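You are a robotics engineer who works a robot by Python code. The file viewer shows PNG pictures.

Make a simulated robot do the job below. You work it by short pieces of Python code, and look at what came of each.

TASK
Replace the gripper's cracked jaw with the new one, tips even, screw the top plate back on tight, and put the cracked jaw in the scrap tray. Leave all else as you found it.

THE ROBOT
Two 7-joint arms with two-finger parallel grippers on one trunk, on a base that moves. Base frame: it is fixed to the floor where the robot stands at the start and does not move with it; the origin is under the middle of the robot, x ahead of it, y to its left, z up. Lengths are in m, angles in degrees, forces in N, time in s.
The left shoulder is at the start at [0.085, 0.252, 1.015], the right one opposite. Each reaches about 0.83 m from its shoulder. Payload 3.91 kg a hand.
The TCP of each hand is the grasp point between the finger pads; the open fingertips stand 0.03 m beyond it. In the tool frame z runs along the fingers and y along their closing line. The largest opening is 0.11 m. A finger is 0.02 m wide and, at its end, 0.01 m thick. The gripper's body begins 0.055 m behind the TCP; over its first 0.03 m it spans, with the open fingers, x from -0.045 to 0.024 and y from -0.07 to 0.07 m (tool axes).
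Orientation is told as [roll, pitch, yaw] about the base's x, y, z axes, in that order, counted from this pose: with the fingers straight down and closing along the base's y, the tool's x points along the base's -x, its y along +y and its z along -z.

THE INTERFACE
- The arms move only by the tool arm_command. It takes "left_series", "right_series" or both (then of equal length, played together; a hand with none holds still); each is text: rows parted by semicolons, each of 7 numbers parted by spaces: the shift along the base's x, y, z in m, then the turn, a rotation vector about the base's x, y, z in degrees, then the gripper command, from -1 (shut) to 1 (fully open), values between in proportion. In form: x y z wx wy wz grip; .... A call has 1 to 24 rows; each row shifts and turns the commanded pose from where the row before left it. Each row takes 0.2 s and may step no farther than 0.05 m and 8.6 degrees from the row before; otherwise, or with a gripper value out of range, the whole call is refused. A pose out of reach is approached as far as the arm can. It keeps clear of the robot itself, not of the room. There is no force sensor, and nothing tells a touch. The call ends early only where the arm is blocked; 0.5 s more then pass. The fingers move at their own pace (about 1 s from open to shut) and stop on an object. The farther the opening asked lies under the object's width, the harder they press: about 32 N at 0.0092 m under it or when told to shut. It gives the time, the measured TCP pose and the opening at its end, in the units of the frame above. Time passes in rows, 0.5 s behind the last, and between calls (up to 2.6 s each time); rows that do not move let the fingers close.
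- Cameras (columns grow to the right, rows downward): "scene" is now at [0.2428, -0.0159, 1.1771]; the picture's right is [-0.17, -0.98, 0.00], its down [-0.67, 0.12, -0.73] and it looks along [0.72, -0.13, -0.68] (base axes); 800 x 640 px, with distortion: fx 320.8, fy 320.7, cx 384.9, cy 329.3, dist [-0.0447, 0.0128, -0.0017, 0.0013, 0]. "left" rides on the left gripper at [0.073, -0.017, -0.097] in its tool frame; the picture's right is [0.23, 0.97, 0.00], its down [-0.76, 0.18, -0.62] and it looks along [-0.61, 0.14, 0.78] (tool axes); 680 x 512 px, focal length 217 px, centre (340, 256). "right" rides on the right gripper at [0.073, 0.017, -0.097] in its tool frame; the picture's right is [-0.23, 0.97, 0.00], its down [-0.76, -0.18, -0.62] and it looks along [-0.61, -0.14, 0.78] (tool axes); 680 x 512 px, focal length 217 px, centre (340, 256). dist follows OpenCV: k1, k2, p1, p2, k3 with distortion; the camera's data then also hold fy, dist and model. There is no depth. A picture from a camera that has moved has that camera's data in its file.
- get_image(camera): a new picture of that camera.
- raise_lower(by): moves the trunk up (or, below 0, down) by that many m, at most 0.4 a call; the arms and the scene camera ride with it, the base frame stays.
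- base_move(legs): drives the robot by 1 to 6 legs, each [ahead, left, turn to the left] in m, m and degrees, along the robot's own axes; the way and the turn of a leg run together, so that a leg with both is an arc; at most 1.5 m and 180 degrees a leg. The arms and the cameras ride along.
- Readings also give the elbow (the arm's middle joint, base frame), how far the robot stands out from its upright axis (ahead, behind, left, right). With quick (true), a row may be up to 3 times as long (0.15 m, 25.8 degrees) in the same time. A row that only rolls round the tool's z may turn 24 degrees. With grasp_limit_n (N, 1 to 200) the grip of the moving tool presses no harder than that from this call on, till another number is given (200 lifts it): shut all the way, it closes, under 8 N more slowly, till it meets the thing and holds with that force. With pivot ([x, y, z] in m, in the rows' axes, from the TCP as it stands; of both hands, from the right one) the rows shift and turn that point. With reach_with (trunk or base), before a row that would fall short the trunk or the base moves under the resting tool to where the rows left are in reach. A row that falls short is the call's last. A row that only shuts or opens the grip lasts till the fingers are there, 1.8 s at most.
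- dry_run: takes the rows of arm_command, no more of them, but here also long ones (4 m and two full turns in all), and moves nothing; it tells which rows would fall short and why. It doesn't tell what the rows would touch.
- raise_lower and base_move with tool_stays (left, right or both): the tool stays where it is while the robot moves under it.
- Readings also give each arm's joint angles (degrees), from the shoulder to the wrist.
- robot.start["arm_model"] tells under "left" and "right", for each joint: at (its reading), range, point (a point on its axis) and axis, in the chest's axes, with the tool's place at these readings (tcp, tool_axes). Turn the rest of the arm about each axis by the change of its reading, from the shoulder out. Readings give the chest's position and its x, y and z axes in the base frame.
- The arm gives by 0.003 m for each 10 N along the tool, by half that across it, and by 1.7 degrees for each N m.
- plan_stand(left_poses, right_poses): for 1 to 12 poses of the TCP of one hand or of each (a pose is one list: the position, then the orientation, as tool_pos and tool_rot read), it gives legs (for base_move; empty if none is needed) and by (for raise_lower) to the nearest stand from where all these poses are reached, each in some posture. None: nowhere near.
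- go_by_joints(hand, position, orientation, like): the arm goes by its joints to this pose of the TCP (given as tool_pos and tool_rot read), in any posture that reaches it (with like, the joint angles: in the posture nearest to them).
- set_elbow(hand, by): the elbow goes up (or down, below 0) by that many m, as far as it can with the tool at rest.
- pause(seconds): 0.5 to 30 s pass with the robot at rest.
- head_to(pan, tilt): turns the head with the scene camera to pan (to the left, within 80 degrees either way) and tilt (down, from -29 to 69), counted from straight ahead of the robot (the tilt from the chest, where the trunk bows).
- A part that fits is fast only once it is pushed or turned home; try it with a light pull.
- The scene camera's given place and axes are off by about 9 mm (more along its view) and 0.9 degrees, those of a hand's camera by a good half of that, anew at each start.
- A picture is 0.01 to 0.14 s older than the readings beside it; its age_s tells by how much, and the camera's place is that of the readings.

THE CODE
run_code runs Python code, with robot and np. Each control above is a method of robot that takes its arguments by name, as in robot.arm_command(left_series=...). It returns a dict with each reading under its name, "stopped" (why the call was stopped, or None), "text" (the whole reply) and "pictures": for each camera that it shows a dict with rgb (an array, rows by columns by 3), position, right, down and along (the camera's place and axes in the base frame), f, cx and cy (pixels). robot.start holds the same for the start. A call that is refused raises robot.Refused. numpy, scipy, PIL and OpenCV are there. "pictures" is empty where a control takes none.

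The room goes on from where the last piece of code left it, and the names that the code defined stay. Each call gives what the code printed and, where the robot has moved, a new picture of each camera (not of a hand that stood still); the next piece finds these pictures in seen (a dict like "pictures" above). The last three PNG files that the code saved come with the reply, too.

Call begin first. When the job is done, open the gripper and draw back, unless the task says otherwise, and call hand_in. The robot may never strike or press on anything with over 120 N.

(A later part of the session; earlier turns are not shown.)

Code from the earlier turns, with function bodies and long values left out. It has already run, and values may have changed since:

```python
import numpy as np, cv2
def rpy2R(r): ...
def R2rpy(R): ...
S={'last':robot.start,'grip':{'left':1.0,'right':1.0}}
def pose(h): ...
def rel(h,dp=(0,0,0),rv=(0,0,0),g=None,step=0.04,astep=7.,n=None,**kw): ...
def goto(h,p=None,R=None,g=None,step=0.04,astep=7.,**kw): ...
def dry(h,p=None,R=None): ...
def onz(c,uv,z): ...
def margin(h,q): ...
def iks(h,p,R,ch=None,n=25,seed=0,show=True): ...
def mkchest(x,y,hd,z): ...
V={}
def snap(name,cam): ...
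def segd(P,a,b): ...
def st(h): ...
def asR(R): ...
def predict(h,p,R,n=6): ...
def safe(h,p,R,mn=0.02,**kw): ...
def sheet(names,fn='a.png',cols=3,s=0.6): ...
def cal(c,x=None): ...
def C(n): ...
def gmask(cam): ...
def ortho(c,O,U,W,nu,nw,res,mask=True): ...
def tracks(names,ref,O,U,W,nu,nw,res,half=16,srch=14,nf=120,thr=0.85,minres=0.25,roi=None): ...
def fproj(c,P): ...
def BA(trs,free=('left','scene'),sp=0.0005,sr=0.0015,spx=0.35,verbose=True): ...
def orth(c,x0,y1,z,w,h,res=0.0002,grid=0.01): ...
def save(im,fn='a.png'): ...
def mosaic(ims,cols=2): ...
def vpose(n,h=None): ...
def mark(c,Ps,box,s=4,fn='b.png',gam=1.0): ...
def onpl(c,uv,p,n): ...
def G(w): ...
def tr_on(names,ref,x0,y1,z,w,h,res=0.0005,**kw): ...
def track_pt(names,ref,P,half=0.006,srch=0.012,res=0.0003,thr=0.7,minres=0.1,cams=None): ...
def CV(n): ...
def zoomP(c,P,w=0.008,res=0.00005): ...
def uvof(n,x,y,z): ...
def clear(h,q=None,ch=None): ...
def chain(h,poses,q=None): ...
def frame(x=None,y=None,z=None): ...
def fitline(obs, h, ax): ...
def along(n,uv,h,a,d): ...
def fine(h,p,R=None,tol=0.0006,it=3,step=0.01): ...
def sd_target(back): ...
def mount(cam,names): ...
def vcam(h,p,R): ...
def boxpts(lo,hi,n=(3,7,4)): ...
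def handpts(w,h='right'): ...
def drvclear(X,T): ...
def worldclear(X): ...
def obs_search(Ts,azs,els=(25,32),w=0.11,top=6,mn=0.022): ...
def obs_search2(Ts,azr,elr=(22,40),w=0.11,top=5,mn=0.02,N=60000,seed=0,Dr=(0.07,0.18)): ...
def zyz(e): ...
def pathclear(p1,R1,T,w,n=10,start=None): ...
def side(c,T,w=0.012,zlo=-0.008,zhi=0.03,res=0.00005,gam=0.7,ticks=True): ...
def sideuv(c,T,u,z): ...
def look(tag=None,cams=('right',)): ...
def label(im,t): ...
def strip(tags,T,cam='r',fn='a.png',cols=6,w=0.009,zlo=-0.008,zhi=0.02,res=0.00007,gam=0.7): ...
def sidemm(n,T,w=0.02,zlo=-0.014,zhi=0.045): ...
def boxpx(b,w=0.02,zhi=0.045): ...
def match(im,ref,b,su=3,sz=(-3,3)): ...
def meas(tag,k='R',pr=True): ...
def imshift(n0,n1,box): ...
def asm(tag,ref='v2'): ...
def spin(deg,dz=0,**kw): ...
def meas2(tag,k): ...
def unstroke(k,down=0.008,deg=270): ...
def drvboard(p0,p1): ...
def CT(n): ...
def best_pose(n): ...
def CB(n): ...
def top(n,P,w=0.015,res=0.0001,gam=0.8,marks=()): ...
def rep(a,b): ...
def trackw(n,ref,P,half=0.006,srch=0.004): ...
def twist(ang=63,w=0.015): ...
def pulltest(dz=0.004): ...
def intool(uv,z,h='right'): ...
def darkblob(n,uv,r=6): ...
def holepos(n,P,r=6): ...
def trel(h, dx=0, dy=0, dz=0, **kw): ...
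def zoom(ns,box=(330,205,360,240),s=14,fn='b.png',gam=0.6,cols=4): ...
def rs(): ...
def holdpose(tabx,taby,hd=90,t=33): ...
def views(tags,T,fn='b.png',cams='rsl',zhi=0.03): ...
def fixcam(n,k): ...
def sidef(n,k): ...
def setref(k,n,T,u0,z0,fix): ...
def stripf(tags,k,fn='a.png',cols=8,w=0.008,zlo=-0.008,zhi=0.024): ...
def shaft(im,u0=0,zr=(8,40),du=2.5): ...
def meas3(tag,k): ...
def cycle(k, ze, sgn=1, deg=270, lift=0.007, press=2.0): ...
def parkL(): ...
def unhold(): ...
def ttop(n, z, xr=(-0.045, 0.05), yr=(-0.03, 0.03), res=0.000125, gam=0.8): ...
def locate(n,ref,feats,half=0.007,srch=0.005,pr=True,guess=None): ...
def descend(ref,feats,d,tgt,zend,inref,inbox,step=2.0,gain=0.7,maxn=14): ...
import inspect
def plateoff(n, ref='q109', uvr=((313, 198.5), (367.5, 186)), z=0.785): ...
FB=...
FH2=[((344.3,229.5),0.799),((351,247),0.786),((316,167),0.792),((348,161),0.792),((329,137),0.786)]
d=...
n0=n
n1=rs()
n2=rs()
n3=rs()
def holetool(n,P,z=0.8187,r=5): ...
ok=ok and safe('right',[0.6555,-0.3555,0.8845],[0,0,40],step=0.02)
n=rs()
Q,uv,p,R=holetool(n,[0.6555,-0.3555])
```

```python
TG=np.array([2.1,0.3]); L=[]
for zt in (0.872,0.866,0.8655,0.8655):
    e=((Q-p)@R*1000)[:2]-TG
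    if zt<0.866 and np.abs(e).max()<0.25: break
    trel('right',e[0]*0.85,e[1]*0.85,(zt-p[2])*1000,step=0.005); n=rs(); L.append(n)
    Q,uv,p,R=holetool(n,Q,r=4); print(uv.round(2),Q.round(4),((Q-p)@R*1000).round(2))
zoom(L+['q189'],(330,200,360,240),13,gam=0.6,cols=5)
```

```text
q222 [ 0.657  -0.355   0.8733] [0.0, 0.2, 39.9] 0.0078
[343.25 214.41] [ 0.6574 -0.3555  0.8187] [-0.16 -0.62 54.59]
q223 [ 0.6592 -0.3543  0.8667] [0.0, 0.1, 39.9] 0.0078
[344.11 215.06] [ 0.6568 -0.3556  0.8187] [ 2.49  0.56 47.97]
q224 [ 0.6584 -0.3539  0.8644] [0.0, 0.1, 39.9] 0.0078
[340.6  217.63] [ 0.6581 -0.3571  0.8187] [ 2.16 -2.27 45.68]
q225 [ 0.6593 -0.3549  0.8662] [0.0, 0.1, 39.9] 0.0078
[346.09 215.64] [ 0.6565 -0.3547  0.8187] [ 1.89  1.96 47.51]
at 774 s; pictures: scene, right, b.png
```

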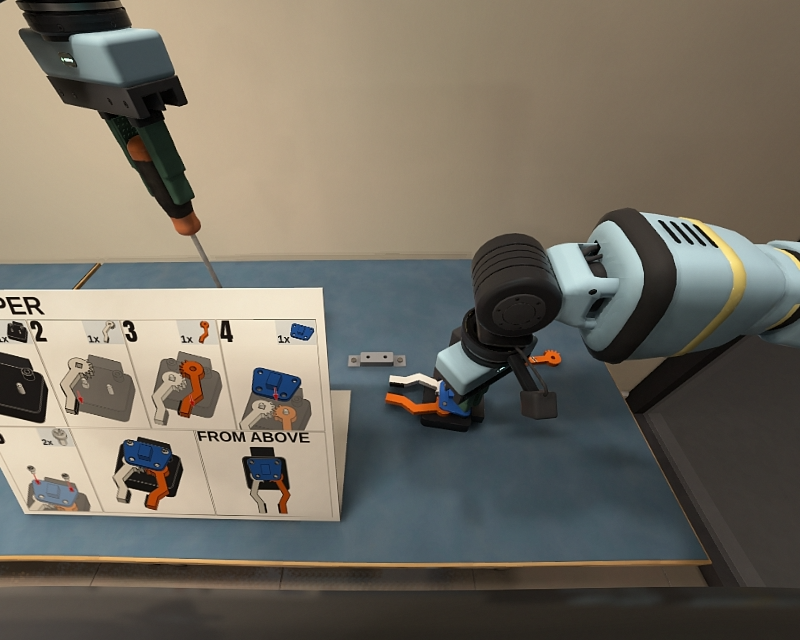

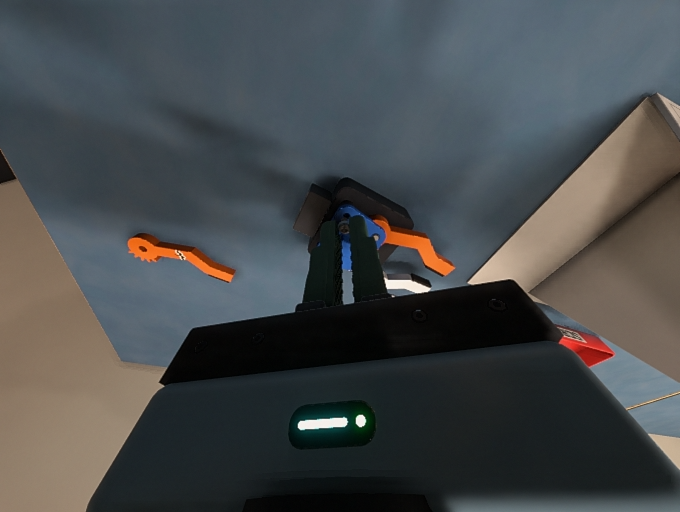

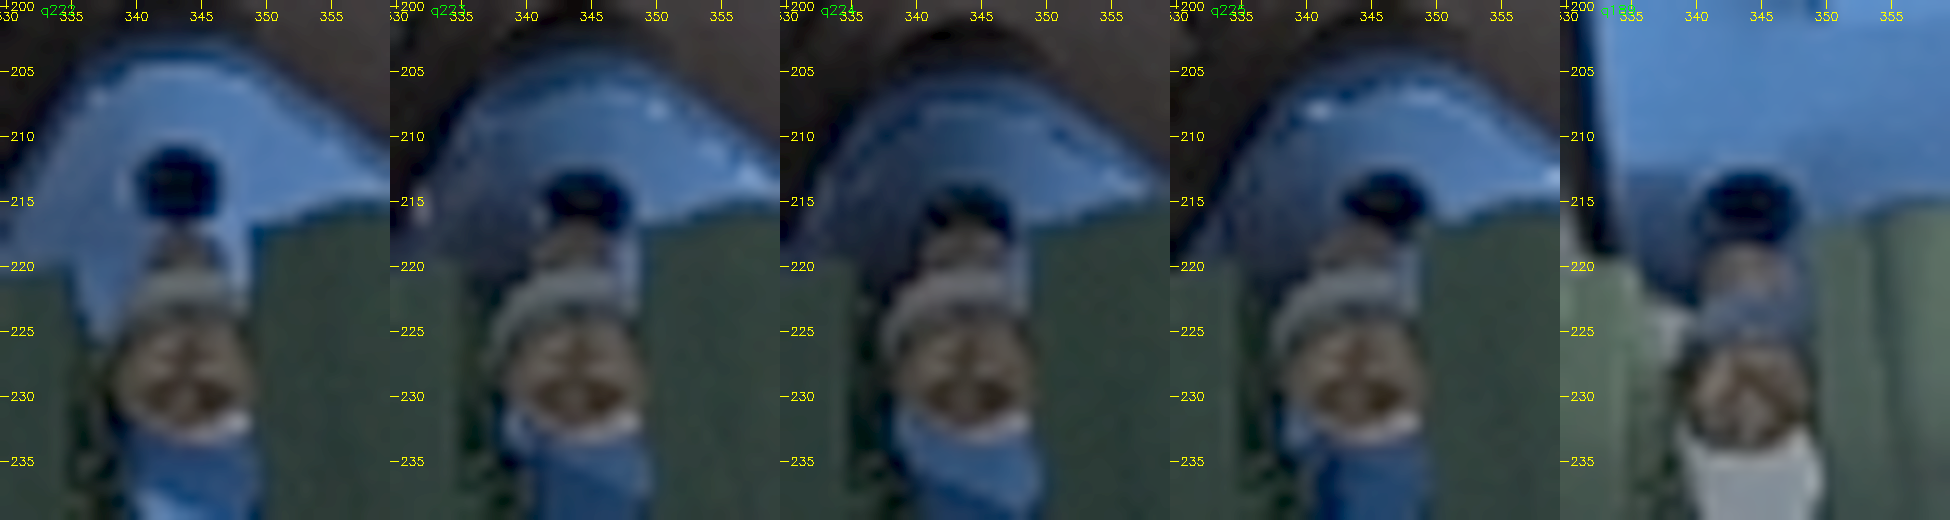

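```python
FA=[((313,184),0.798),((344,179),0.798),((343,199),0.816),((296,220),0.80),((400,208),0.795),((372,210),0.81)]
p0,R0=best_pose('q221'); DA=R0[:,0]*(-3.07)+R0[:,1]*(-0.38); DA[2]=-29.6
def locA(n):
    d,dr=locate(n,'q221',FA,half=0.005,pr=False); d=d-DA; print(n,'off',d.round(2),'tool',(d@R0).round(2)[:2],dr.round(2)); return d
for k in ['q222','q223','q224','q225']: d=locA(k)
L=[]
for zt in (9,6.5,6,6):
    if zt==6 and np.abs(d[:2]).max()<0.25: break
    rel('right',[-d[0]*0.0007,-d[1]*0.0007,-(d[2]-zt)/1000],step=0.005); n=rs(); L.append(n); d=locA(n)
zoom(L+['q191'],(330,205,360,240),13,gam=0.5,cols=5)
```

```text
q222 off [-2.33 -0.19 18.68] tool [1.96 1.34] [-0.05  0.03 -0.07]
q223 off [-0.19  0.66 11.46] tool [-0.24  0.62] [-0.05  0.   -0.14]
q224 off [-0.81  0.63 10.12] tool [0.25 1.  ] [-0.03  0.    0.04]
q225 off [ 0.83 -0.34 10.78] tool [-0.39 -0.79] [ 0.03 -0.04  0.21]
q226 [ 0.6494 -0.3454  0.864 ] [0.0, 0.1, 39.9] 0.0078
q226 off [-0.06 -0.36  9.9 ] tool [ 0.31 -0.24] [-0.02 -0.07  0.13]
q227 [ 0.6501 -0.3449  0.8594] [0.1, 0.2, 39.9] 0.0078
q227 off [0.99 0.08 5.56] tool [-0.79 -0.58] [ 0.01  0.13 -0.01]
q228 [ 0.65   -0.3448  0.8608] [0.0, 0.1, 39.9] 0.0078
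q228 off [ 0.28 -0.27  6.76] tool [-0.02 -0.39] [-0.03 -0.03  0.03]
q229 [ 0.6491 -0.3438  0.8599] [0.0, 0.2, 40.1] 0.0078
q229 off [-0.97  0.38  5.37] tool [0.51 0.91] [-0.05  0.03  0.04]
at 776 s; pictures: scene, right, b.png
```

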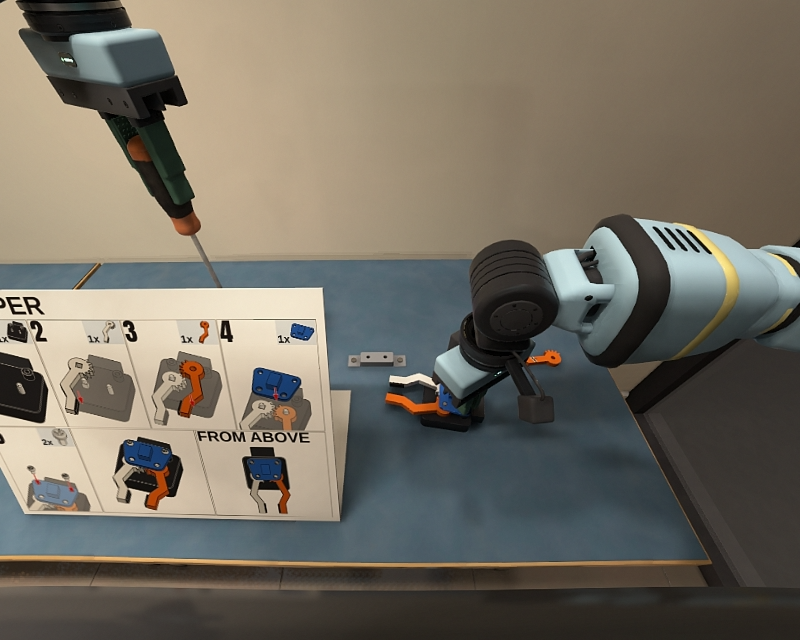

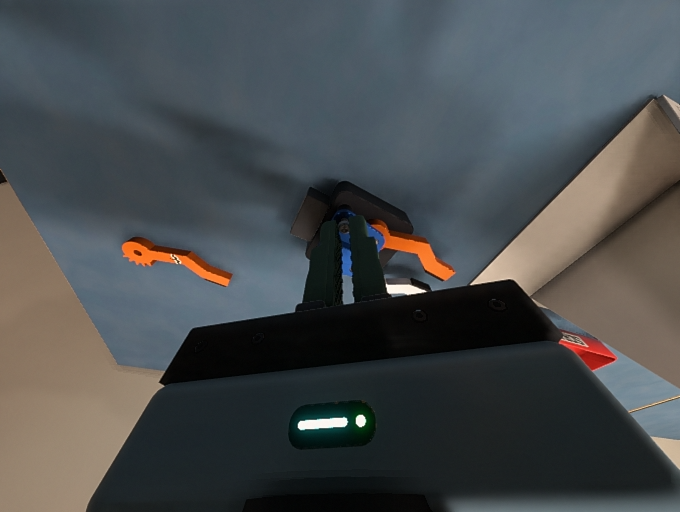

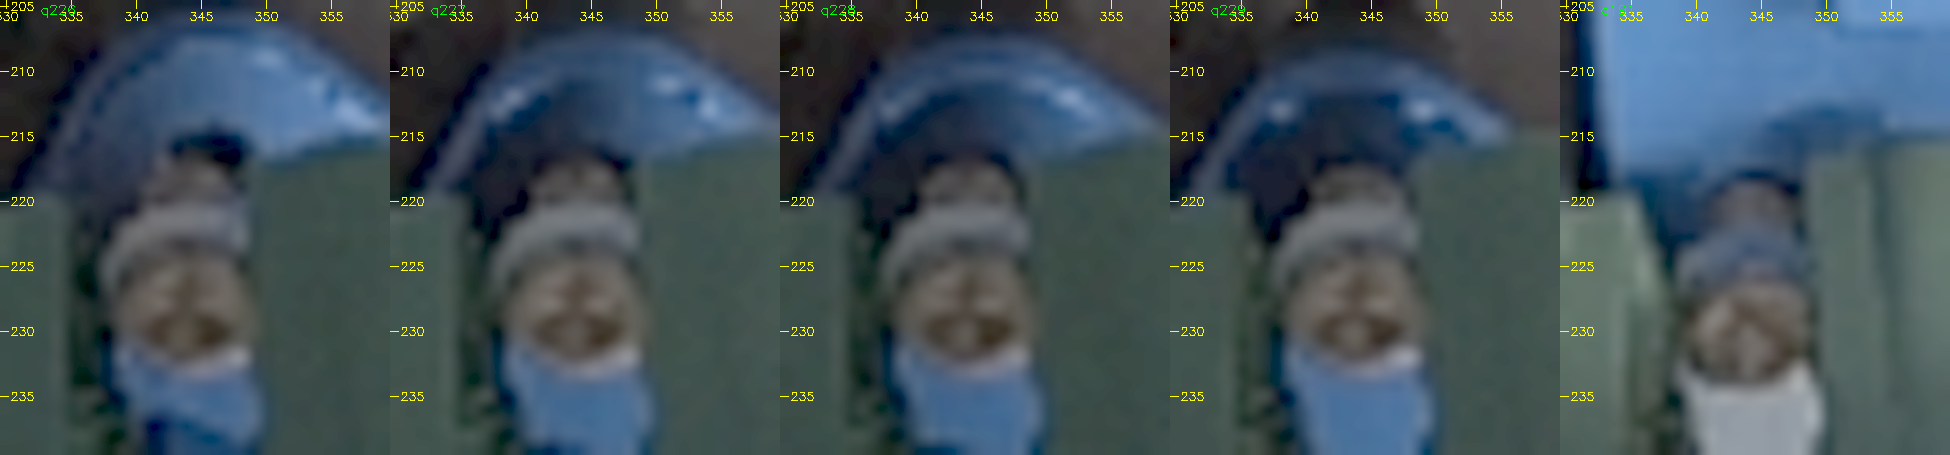

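```python
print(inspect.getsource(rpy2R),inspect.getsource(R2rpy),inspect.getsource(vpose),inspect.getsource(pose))
print(S['last']['right_tool_pos'],S['last']['right_tool_rot'])
import types
gl=set()
for k,f in list(globals().items()):
    if isinstance(f,types.FunctionType):
        def names(co):
            s=set(co.co_names)
            for c_ in co.co_consts:
                if isinstance(c_,types.CodeType): s|=names(c_)
            return s
        for nm in names(f.__code__):
            if nm in globals() and not callable(globals()[nm]) and not isinstance(globals()[nm],types.ModuleType): gl.add((nm,k))
dd={}
for nm,k in gl: dd.setdefault(nm,[]).append(k)
print(dd)
```

```text
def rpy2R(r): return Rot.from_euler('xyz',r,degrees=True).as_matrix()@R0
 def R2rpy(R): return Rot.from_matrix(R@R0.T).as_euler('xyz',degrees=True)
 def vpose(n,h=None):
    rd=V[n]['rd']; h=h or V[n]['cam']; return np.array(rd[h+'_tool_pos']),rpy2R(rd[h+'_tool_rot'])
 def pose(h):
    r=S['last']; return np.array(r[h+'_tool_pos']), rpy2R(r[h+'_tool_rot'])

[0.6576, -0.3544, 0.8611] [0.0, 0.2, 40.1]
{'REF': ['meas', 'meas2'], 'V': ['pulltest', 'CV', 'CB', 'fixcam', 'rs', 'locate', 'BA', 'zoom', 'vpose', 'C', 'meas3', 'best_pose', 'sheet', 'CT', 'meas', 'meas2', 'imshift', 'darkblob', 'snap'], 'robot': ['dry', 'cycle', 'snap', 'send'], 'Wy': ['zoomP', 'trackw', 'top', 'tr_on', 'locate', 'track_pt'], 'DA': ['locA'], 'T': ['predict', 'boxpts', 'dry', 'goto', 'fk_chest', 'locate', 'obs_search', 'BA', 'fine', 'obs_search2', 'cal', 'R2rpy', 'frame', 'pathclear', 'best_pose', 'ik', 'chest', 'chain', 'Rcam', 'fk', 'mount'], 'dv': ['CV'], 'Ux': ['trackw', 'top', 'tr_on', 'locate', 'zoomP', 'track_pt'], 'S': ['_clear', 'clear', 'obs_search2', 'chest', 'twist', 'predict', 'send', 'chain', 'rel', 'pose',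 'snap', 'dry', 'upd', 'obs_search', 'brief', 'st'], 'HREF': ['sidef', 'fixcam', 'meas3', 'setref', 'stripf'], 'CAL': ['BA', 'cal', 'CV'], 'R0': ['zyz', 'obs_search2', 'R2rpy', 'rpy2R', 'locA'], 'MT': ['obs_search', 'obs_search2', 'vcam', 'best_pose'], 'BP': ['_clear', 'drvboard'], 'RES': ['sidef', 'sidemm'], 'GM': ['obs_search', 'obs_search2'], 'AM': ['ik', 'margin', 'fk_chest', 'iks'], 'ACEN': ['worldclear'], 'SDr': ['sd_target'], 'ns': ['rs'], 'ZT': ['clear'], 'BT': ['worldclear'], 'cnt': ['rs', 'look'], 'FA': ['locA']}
at 776 s; pictures: none, as the robot has not moved
```

```python
R0=np.diag([-1.,1.,-1.])
pA0,RA0=best_pose('q221'); print(pA0,R2rpy(RA0)); DA=RA0[:,0]*(-3.07)+RA0[:,1]*(-0.38); DA[2]=-29.6
def locA(n):
    d,dr=locate(n,'q221',FA,half=0.005,pr=False); d=d-DA; print(n,'off',d.round(2),'tool',(d@RA0).round(2)[:2],dr.round(2)); return d
for k in ['q222','q223','q224','q225','q226','q227','q228','q229']: d=locA(k)
```

```text
[ 0.65582542 -0.35652     0.88417846] [-1.19535835e-02  1.70525445e-01  3.98940631e+01]
q222 off [-1.79 -0.36 18.67] tool [1.66 0.87] [-0.05  0.03 -0.04]
q223 off [ 0.53 -0.22 11.12] tool [-0.23 -0.51] [-0.05  0.01  0.01]
q224 off [-0.1  -0.13  9.92] tool [ 0.19 -0.04] [-0.03  0.01  0.13]
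q225 off [ 1.07 -1.61 10.94] tool [ 0.24 -1.92] [ 0.02 -0.05  0.25]
q226 off [ 0.25 -1.35  9.98] tool [ 0.7  -1.19] [-0.03 -0.06  0.13]
q227 off [ 1.46 -1.25  5.7 ] tool [-0.3  -1.89] [0.01 0.13 0.05]
q228 off [ 0.66 -1.32  6.65] tool [ 0.36 -1.44] [-0.03 -0.02  0.03]
q229 off [-0.3  -0.33  5.21] tool [ 0.46 -0.06] [-0.06  0.03  0.17]
at 776 s; pictures: none, as the robot has not moved
```

```python
INS=n; L=[n]; stall=0
for i in range(8):
    g=0.6 if d[2]>2.5 else 0
    dz=min(1.3,d[2]+0.4) if (np.abs(d[:2]).max()<0.55 or d[2]>5 or d[2]<2.5) else 0
    rel('right',[-d[0]*0.001*g,-d[1]*0.001*g,-dz/1000]); n=rs(); L.append(n); d2=locA(n)
    sh=imshift(INS,n,(338,223,350,235)); print('    in hand',sh)
    stall=stall+1 if (dz>0 and d[2]-d2[2]<0.3*dz) else 0; d=d2
    if sh is None or np.abs(sh).max()>0.6 or stall>=2 or d[2]<0.3: break
zoom(L,(330,208,360,238),12,gam=0.5,cols=5)
```

```text
q230 [ 0.6583 -0.3551  0.8592] [0.0, 0.2, 39.8] 0.0078
q230 off [ 0.42 -0.66  4.37] tool [ 0.12 -0.78] [-0.01  0.02 -0.02]
    in hand [0.05 0.19]
q231 [ 0.6583 -0.355   0.859 ] [0.0, 0.2, 39.8] 0.0078
q231 off [ 0.39 -0.65  4.21] tool [ 0.13 -0.75] [-0.01  0.02  0.04]
    in hand [0.04 0.17]
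q232 [ 0.6571 -0.354   0.8593] [0.0, 0.2, 39.8] 0.0078
q232 off [-0.96  0.17  4.66] tool [0.64 0.74] [-0.02  0.01  0.15]
    in hand [0.04 0.05]
q233 [ 0.6577 -0.3537  0.8586] [0.0, 0.2, 39.8] 0.0078
q233 off [0.36 0.41 3.82] tool [-0.52  0.08] [-0.06  0.05  0.26]
    in hand [0.05 0.1 ]
q234 [ 0.6577 -0.3537  0.8575] [0.0, 0.2, 39.8] 0.0078
q234 off [0.39 0.42 2.72] tool [-0.56  0.07] [-0.06  0.04  0.32]
    in hand [ 0.17 -0.1 ]
q235 [ 0.6575 -0.355   0.8561] [0.0, 0.2, 39.8] 0.0074
q235 off [-0.52  0.1   1.72] tool [0.34 0.41] [-0.04  0.01 -0.45]
    in hand [ 0.2  -0.24]
q236 [ 0.6579 -0.3555  0.8546] [0.0, 0.2, 39.8] 0.0074
q236 off [-0.16  0.26  0.16] tool [-0.04  0.31] [-0.05  0.08 -0.29]
    in hand [ 0.41 -0.27]
at 779 s; pictures: scene, right, b.png
```

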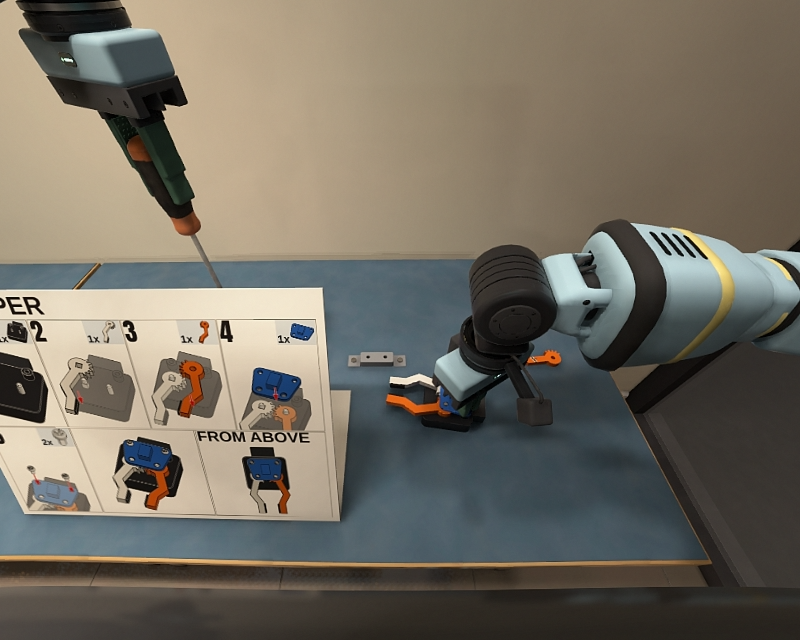

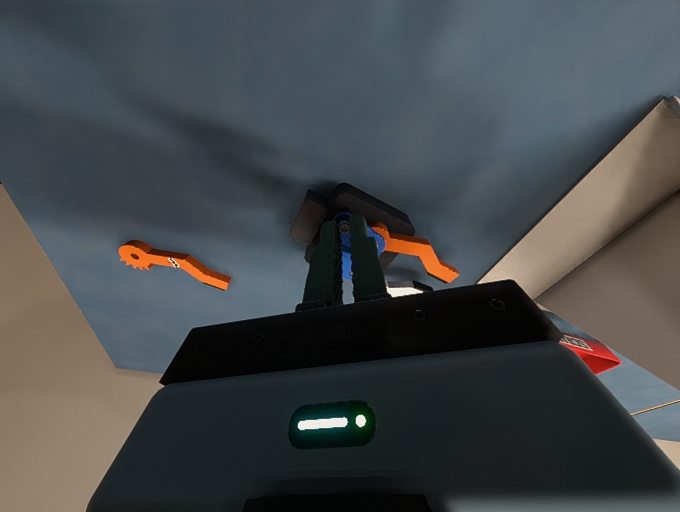

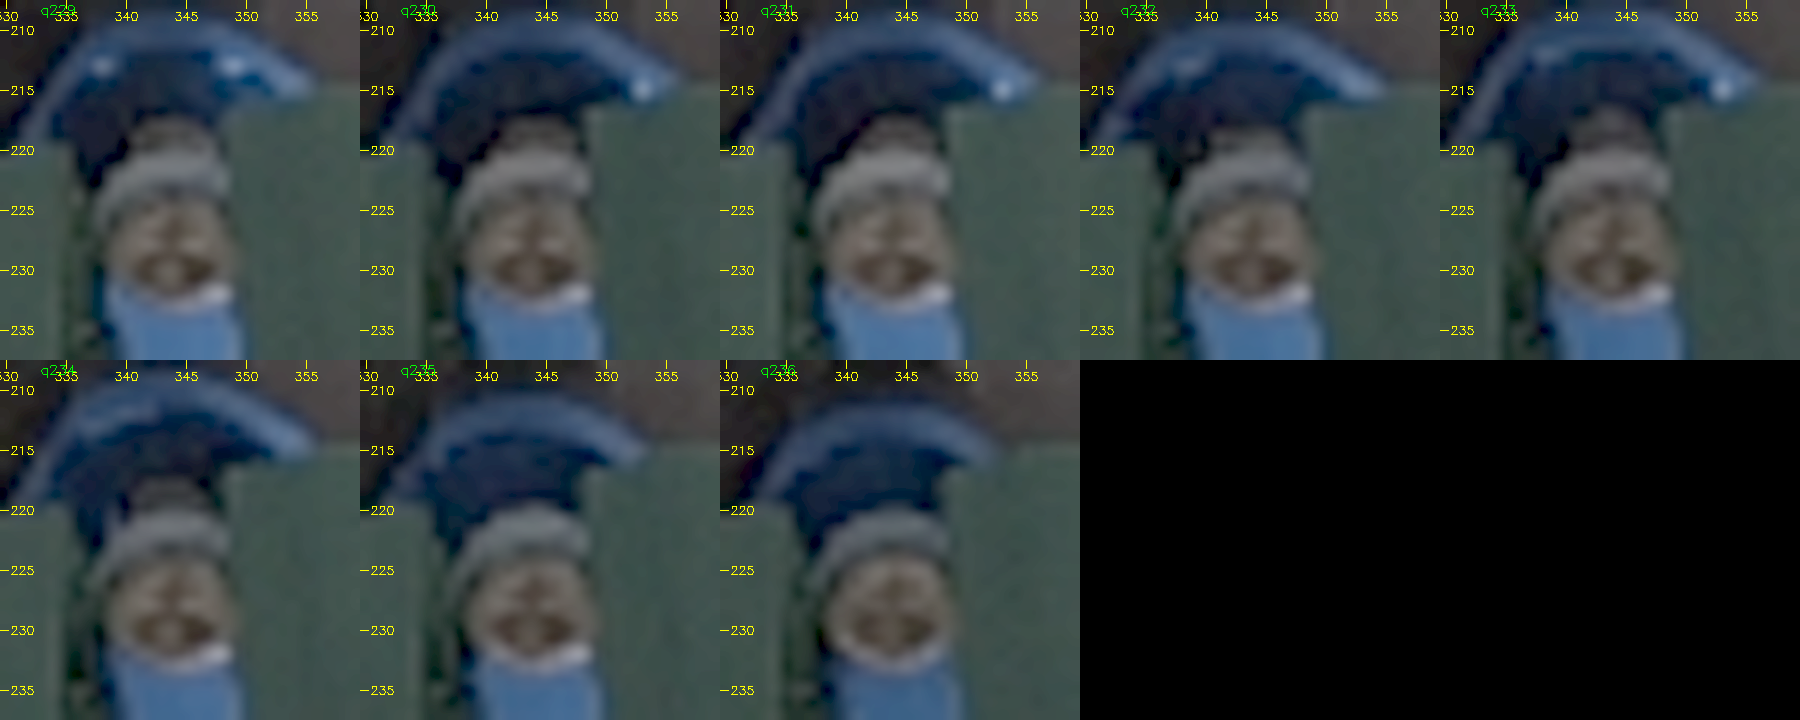

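```python
snap('sA','scene')
R=pose('right')[1]; pv=(R@np.array([0.0021,0.0003,0])).tolist()
rel('right',[0,0,-0.0004],[0,0,-45],astep=5,pivot=pv); n1=rs(); snap('sB','scene')
print('jaw shift',imshift('sA','sB',(385,375,425,415)))
rel('right',g=G(0.015),n=6); n2=rs()
zoom([n,n1,n2],(325,205,365,245),12,gam=0.5,cols=5)
```

```text
q237 [ 0.6573 -0.3567  0.8551] [0.0, 0.5, -5.0] 0.0074
jaw shift [ 0.   -0.29]
q238 [ 0.6579 -0.3558  0.8554] [0.0, 0.5, -5.1] 0.0146
at 783 s; pictures: scene, right, b.png
```

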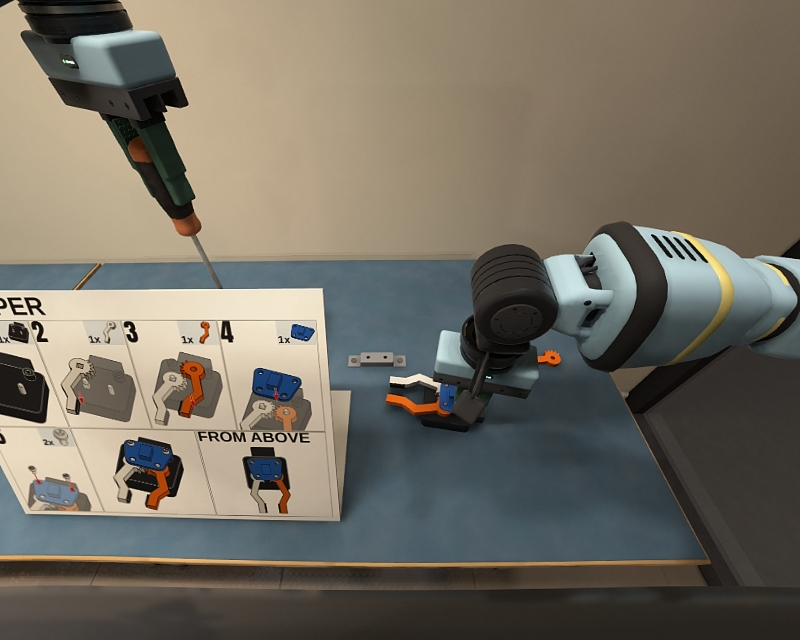

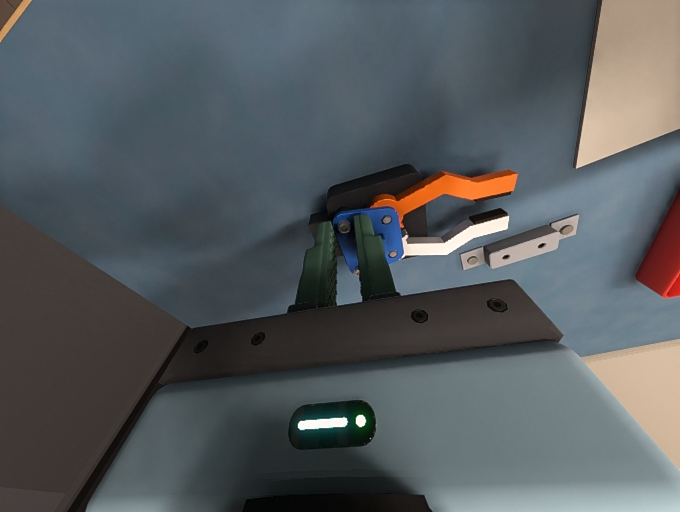

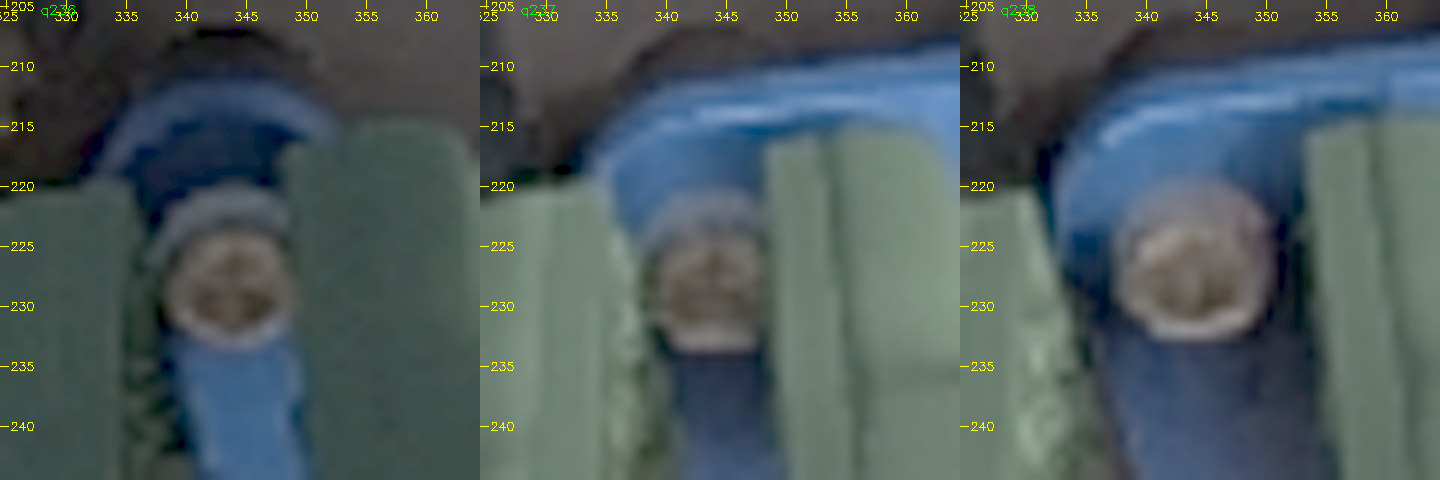

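```python
def twistcw(ang=58,w=0.015):
    rel('right',rv=[0,0,ang],astep=7); rel('right',g=-1,n=1); rel('right',n=2); o=S['last']['right_opening']
    rel('right',[0,0,-0.00013],[0,0,-ang],astep=5); snap('sB','scene')
    d=imshift('sA','sB',(385,375,425,415)); rel('right',g=G(w),n=5); n=rs(); print('   grip',o,'jaw shift',d)
    return (d is not None and np.abs(d).max()<3),n
trel('right',2.0,0,-1.2); n=rs(); L=[n]
for i in range(6):
    ok,n=twistcw(); L.append(n)
    if not ok: break
zoom(L,(328,210,360,242),14,gam=0.5,cols=4)
```

```text
q239 [ 0.6567 -0.3561  0.8541] [0.0, 0.5, -5.0] 0.0146
q240 [ 0.6567 -0.3567  0.8544] [-0.3, 0.3, -5.0] 0.0145
   grip 0.0075 jaw shift [ 0.11 -0.65]
q241 [ 0.657  -0.3559  0.8545] [-0.1, 0.1, -5.1] 0.0145
   grip 0.0074 jaw shift [ 0.12 -1.14]
q242 [ 0.6575 -0.3559  0.8533] [-0.2, 0.2, -5.0] 0.0149
   grip 0.0075 jaw shift [ 0.71 -1.61]
q243 [ 0.6564 -0.3561  0.8529] [0.0, 0.3, -5.2] 0.0152
   grip 0.0075 jaw shift [ 1.65 -2.73]
q244 [ 0.6556 -0.3566  0.8536] [-0.2, 0.2, -4.9] 0.0146
   grip 0.0077 jaw shift [ 2.37 -3.19]
at 821 s; pictures: scene, b.png
```

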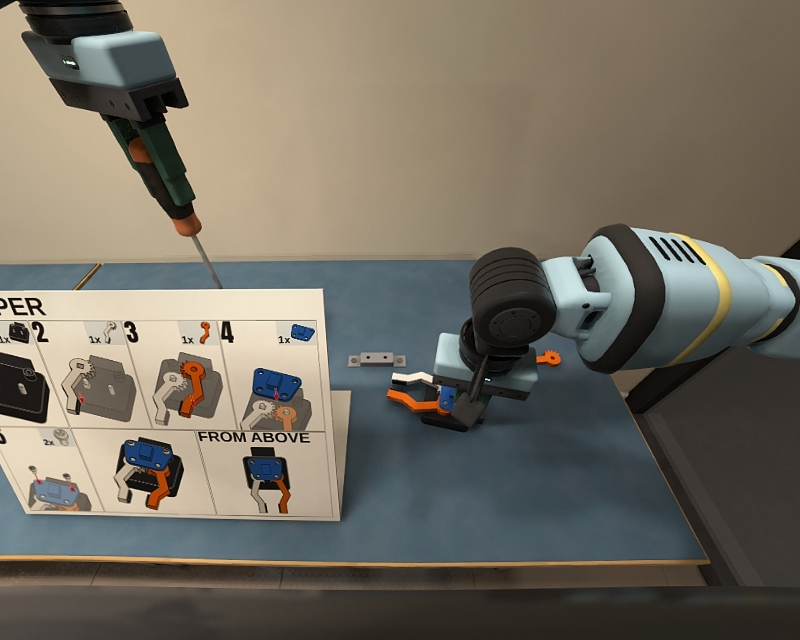

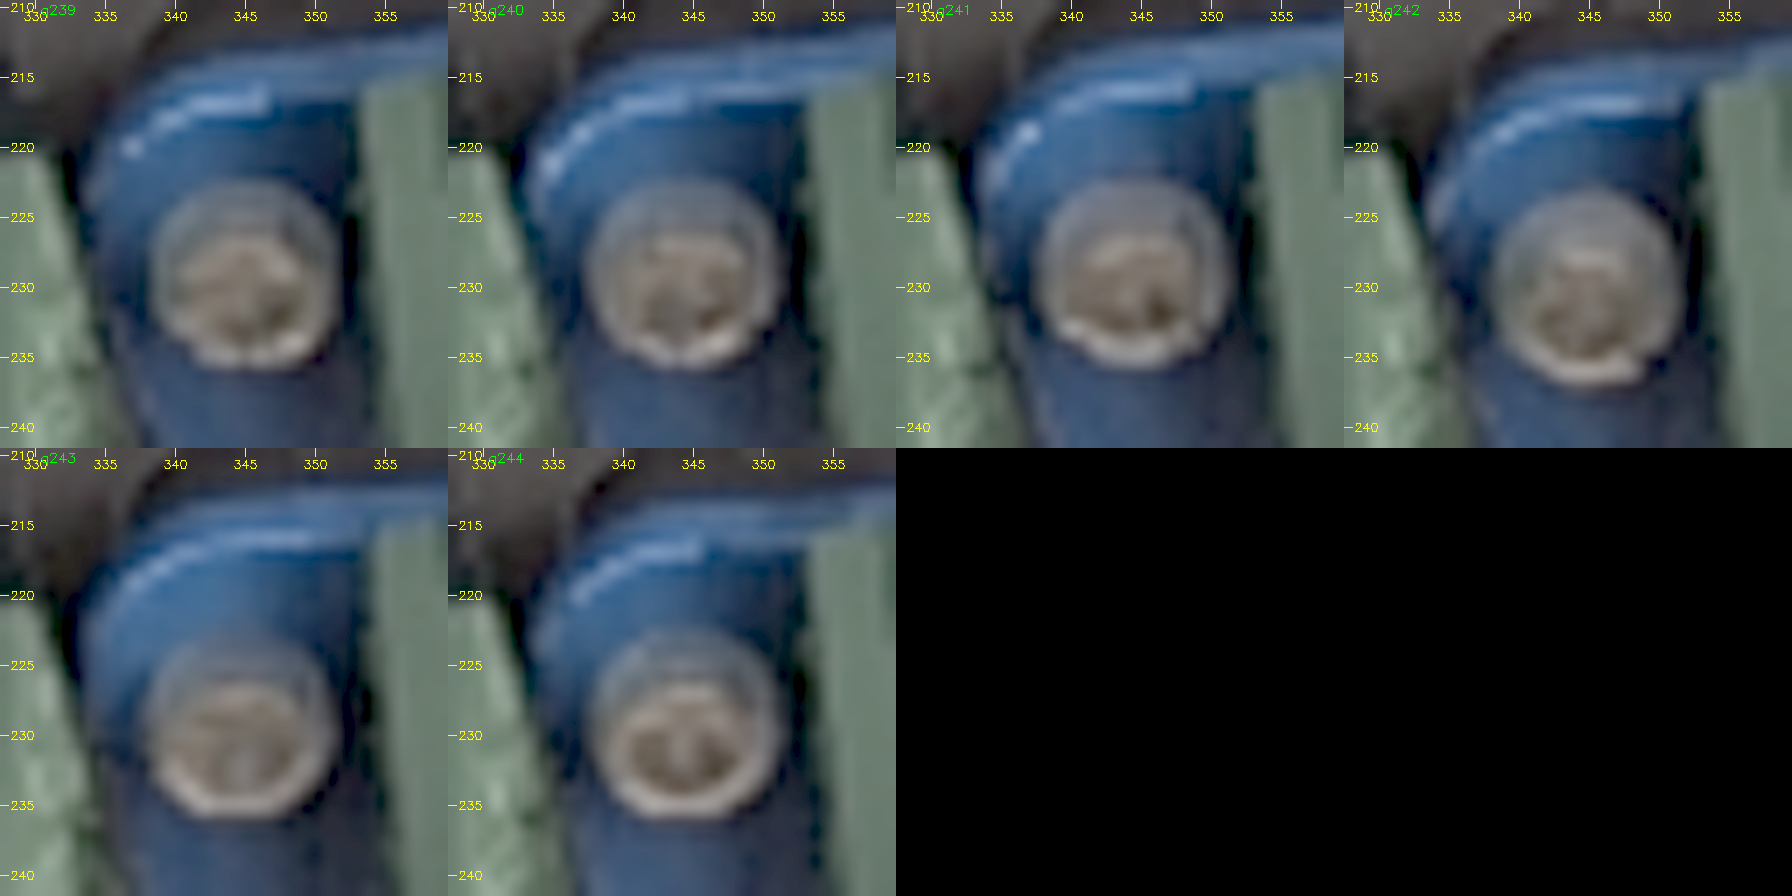

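```python
rel('right',[0,0,0.016],step=0.005)
safe('right',[0.6995,-0.359,0.868],[0,0,4],step=0.015); rel('right',n=1); n=rs()
d,dr=locate(n,'q81',FB,half=0.005,srch=0.007)
zoom([n],(300,130,420,250),7,gam=0.6,cols=1)
```

```text
q245 [ 0.6991 -0.3596  0.8682] [-0.2, 0.1, 3.8] 0.0146
q245 offset mm [-2.11  0.72 14.33] rot [-0.31  0.27  0.56] n 5 rms px 0.17
at 824 s; pictures: scene, right, b.png
```

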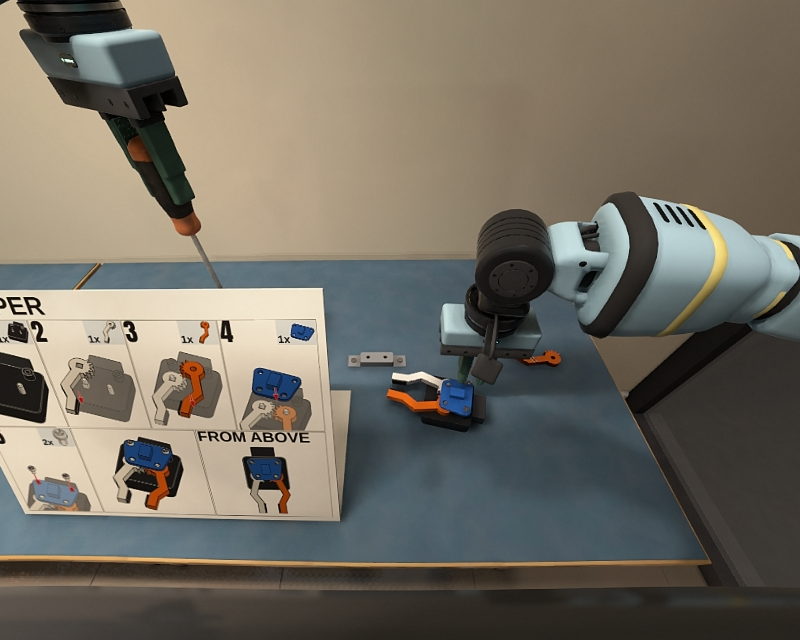

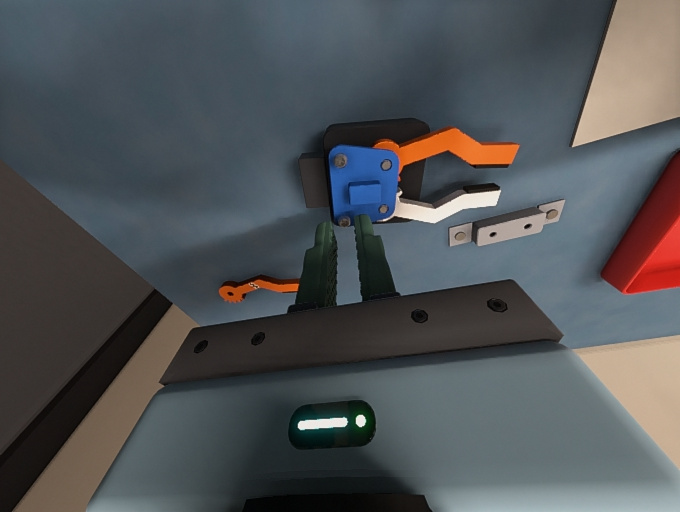

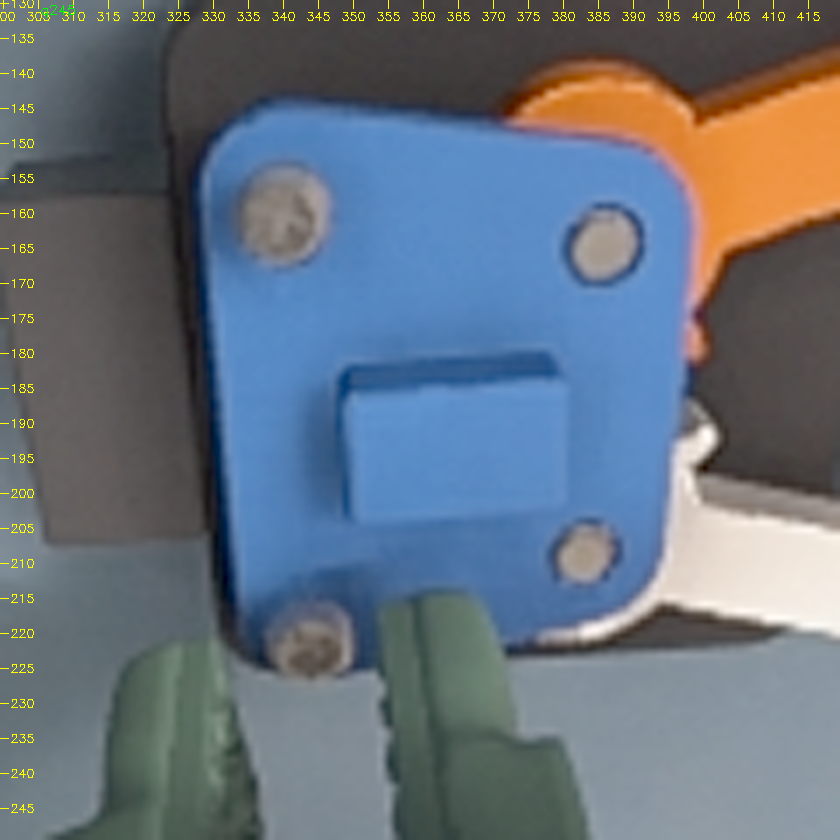

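```python
rel('right',[0.0009,-0.0005,-0.009],step=0.004); n=rs(); d,dr=locate(n,'q81',FB,half=0.005,srch=0.007)
rel('right',[-(d[0]+1.2)*0.0008,-(d[1]-0.2)*0.0008,-(d[2]+0.2)/1000],step=0.003); n=rs(); d,dr=locate(n,'q81',FB,half=0.005,srch=0.007)
L=[n]; print(predict('right',pose('right')[0],[0,0,-54])[0],dry('right',pose('right')[0],[0,0,-54])[:80])
snap('sA','scene')
rel('right',g=-1,n=1); rel('right',n=2); o=S['last']['right_opening']
rel('right',[0,0,-0.00013],[0,0,-56],astep=5); snap('sB','scene'); print(o,imshift('sA','sB',(385,375,425,415)))
rel('right',g=G(0.015),n=5); n=rs(); L.append(n)
zoom(L,(328,210,360,242),14,gam=0.5,cols=4)
```

```text
q246 [ 0.7006 -0.361   0.8592] [-0.2, 0.1, 3.8] 0.0146
q246 offset mm [-0.61 -0.45  5.29] rot [-0.24  0.26  0.73] n 5 rms px 0.18
q247 [ 0.6993 -0.3601  0.8542] [-0.3, 0.2, 3.7] 0.0146
q247 offset mm [-1.82  0.37  0.32] rot [-0.32  0.35  0.56] n 5 rms px 0.12
0.095 every row is in reach
0.0075 [ 0.01 -0.01]
q248 [ 0.6988 -0.3593  0.8539] [0.0, -0.1, -52.1] 0.0147
at 831 s; pictures: scene, right, b.png
```

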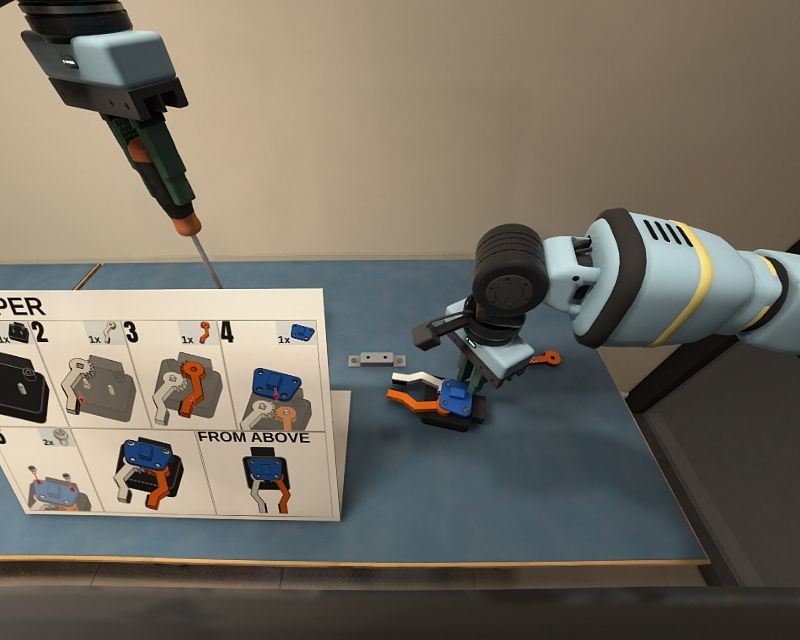

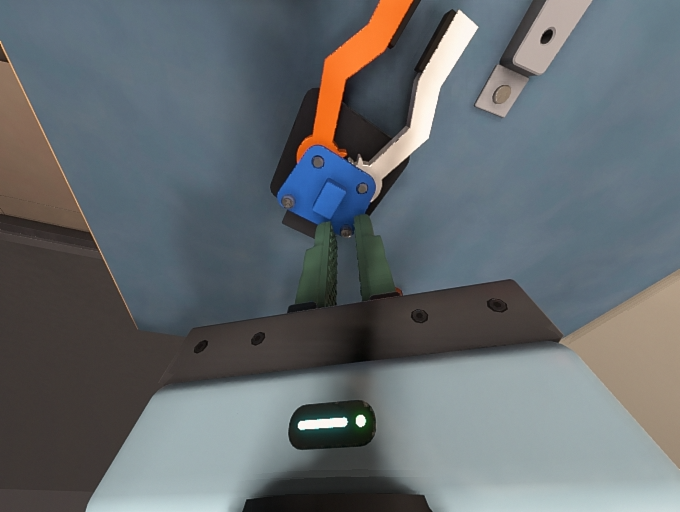

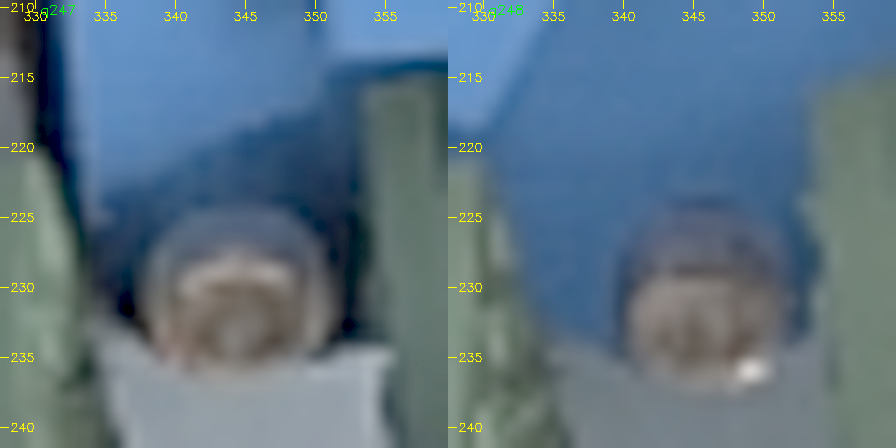

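```python
trel('right',-0.4,0.6,0); L=[n]
for i in range(5):
    ok,n=twistcw(56); L.append(n)
    if not ok: break
zoom(L,(328,210,360,242),12,gam=0.5,cols=3)
```

```text
q249 [ 0.7006 -0.3586  0.8538] [-0.1, -0.1, -52.3] 0.0145
   grip 0.0077 jaw shift [-1.17 -0.04]
q250 [ 0.7004 -0.3588  0.8535] [0.0, 0.0, -52.4] 0.015
   grip 0.0083 jaw shift [-0.5  -0.64]
q251 [ 0.7005 -0.3587  0.8537] [0.0, 0.0, -52.4] 0.0149
   grip 0.0072 jaw shift [-0.17 -1.19]
q252 [ 0.7001 -0.3588  0.8532] [-0.1, -0.1, -52.4] 0.0144
   grip 0.0074 jaw shift [-0.12 -1.42]
q253 [ 0.6995 -0.3592  0.8535] [-0.1, -0.2, -52.1] 0.0146
   grip 0.0076 jaw shift [-0.14 -1.31]
at 869 s; pictures: scene, b.png
```

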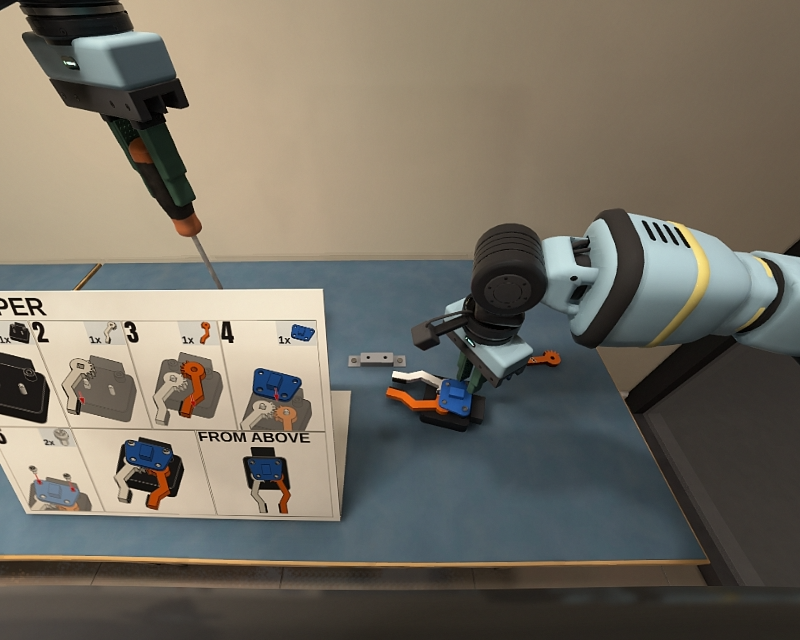

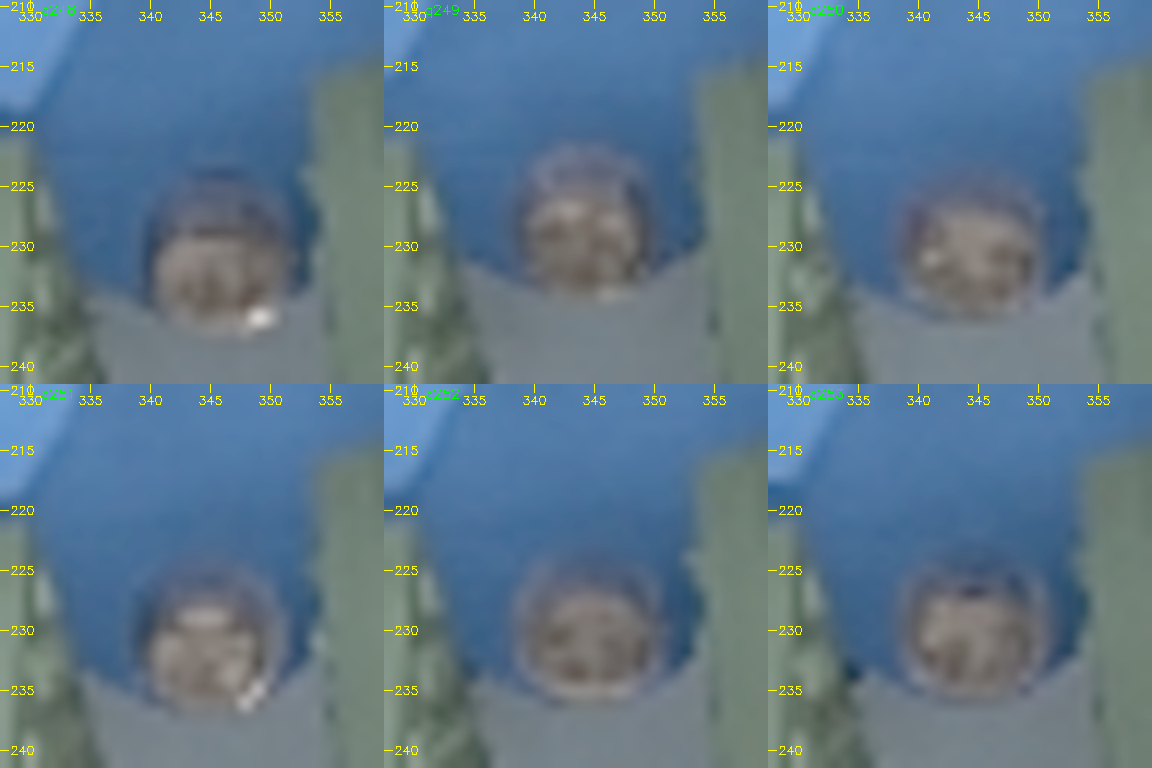

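```python
rel('right',[0,0,0.022],step=0.006)
safe('right',[0.69,-0.33,0.885],[0,0,20],step=0.02,g=G(0.058))
safe('right',[0.678,-0.29,0.872],[0,0,85],step=0.02); rel('right',n=2); n=rs(); TV2=n
save(top(n,[0.68,-0.32,0.812],w=0.085,res=0.00017),'a.png')
save(mosaic([top(n,[0.678,-0.36,z],w=0.04,res=0.0001,gam=0.6) for z in (0.8262,0.80)],2),'b.png')
print([k for k in V if k[0]=='v' and 45<int(k[1:-1])<80])
```

```text
q254 [ 0.6779 -0.2898  0.8713] [0.1, 0.2, 84.7] 0.0579
['v46r', 'v46l', 'v46s', 'v54r', 'v54l', 'v54s', 'v55r', 'v55l', 'v55s', 'v56r', 'v57r', 'v58r', 'v59r', 'v60r', 'v61r', 'v62r', 'v63r', 'v64r', 'v65r', 'v66r', 'v67r', 'v68r', 'v69r', 'v70r', 'v71r', 'v72r', 'v73r', 'v74r', 'v75r', 'v76r', 'v77r', 'v78r']
at 876 s; pictures: scene, right, a.png, b.png
```

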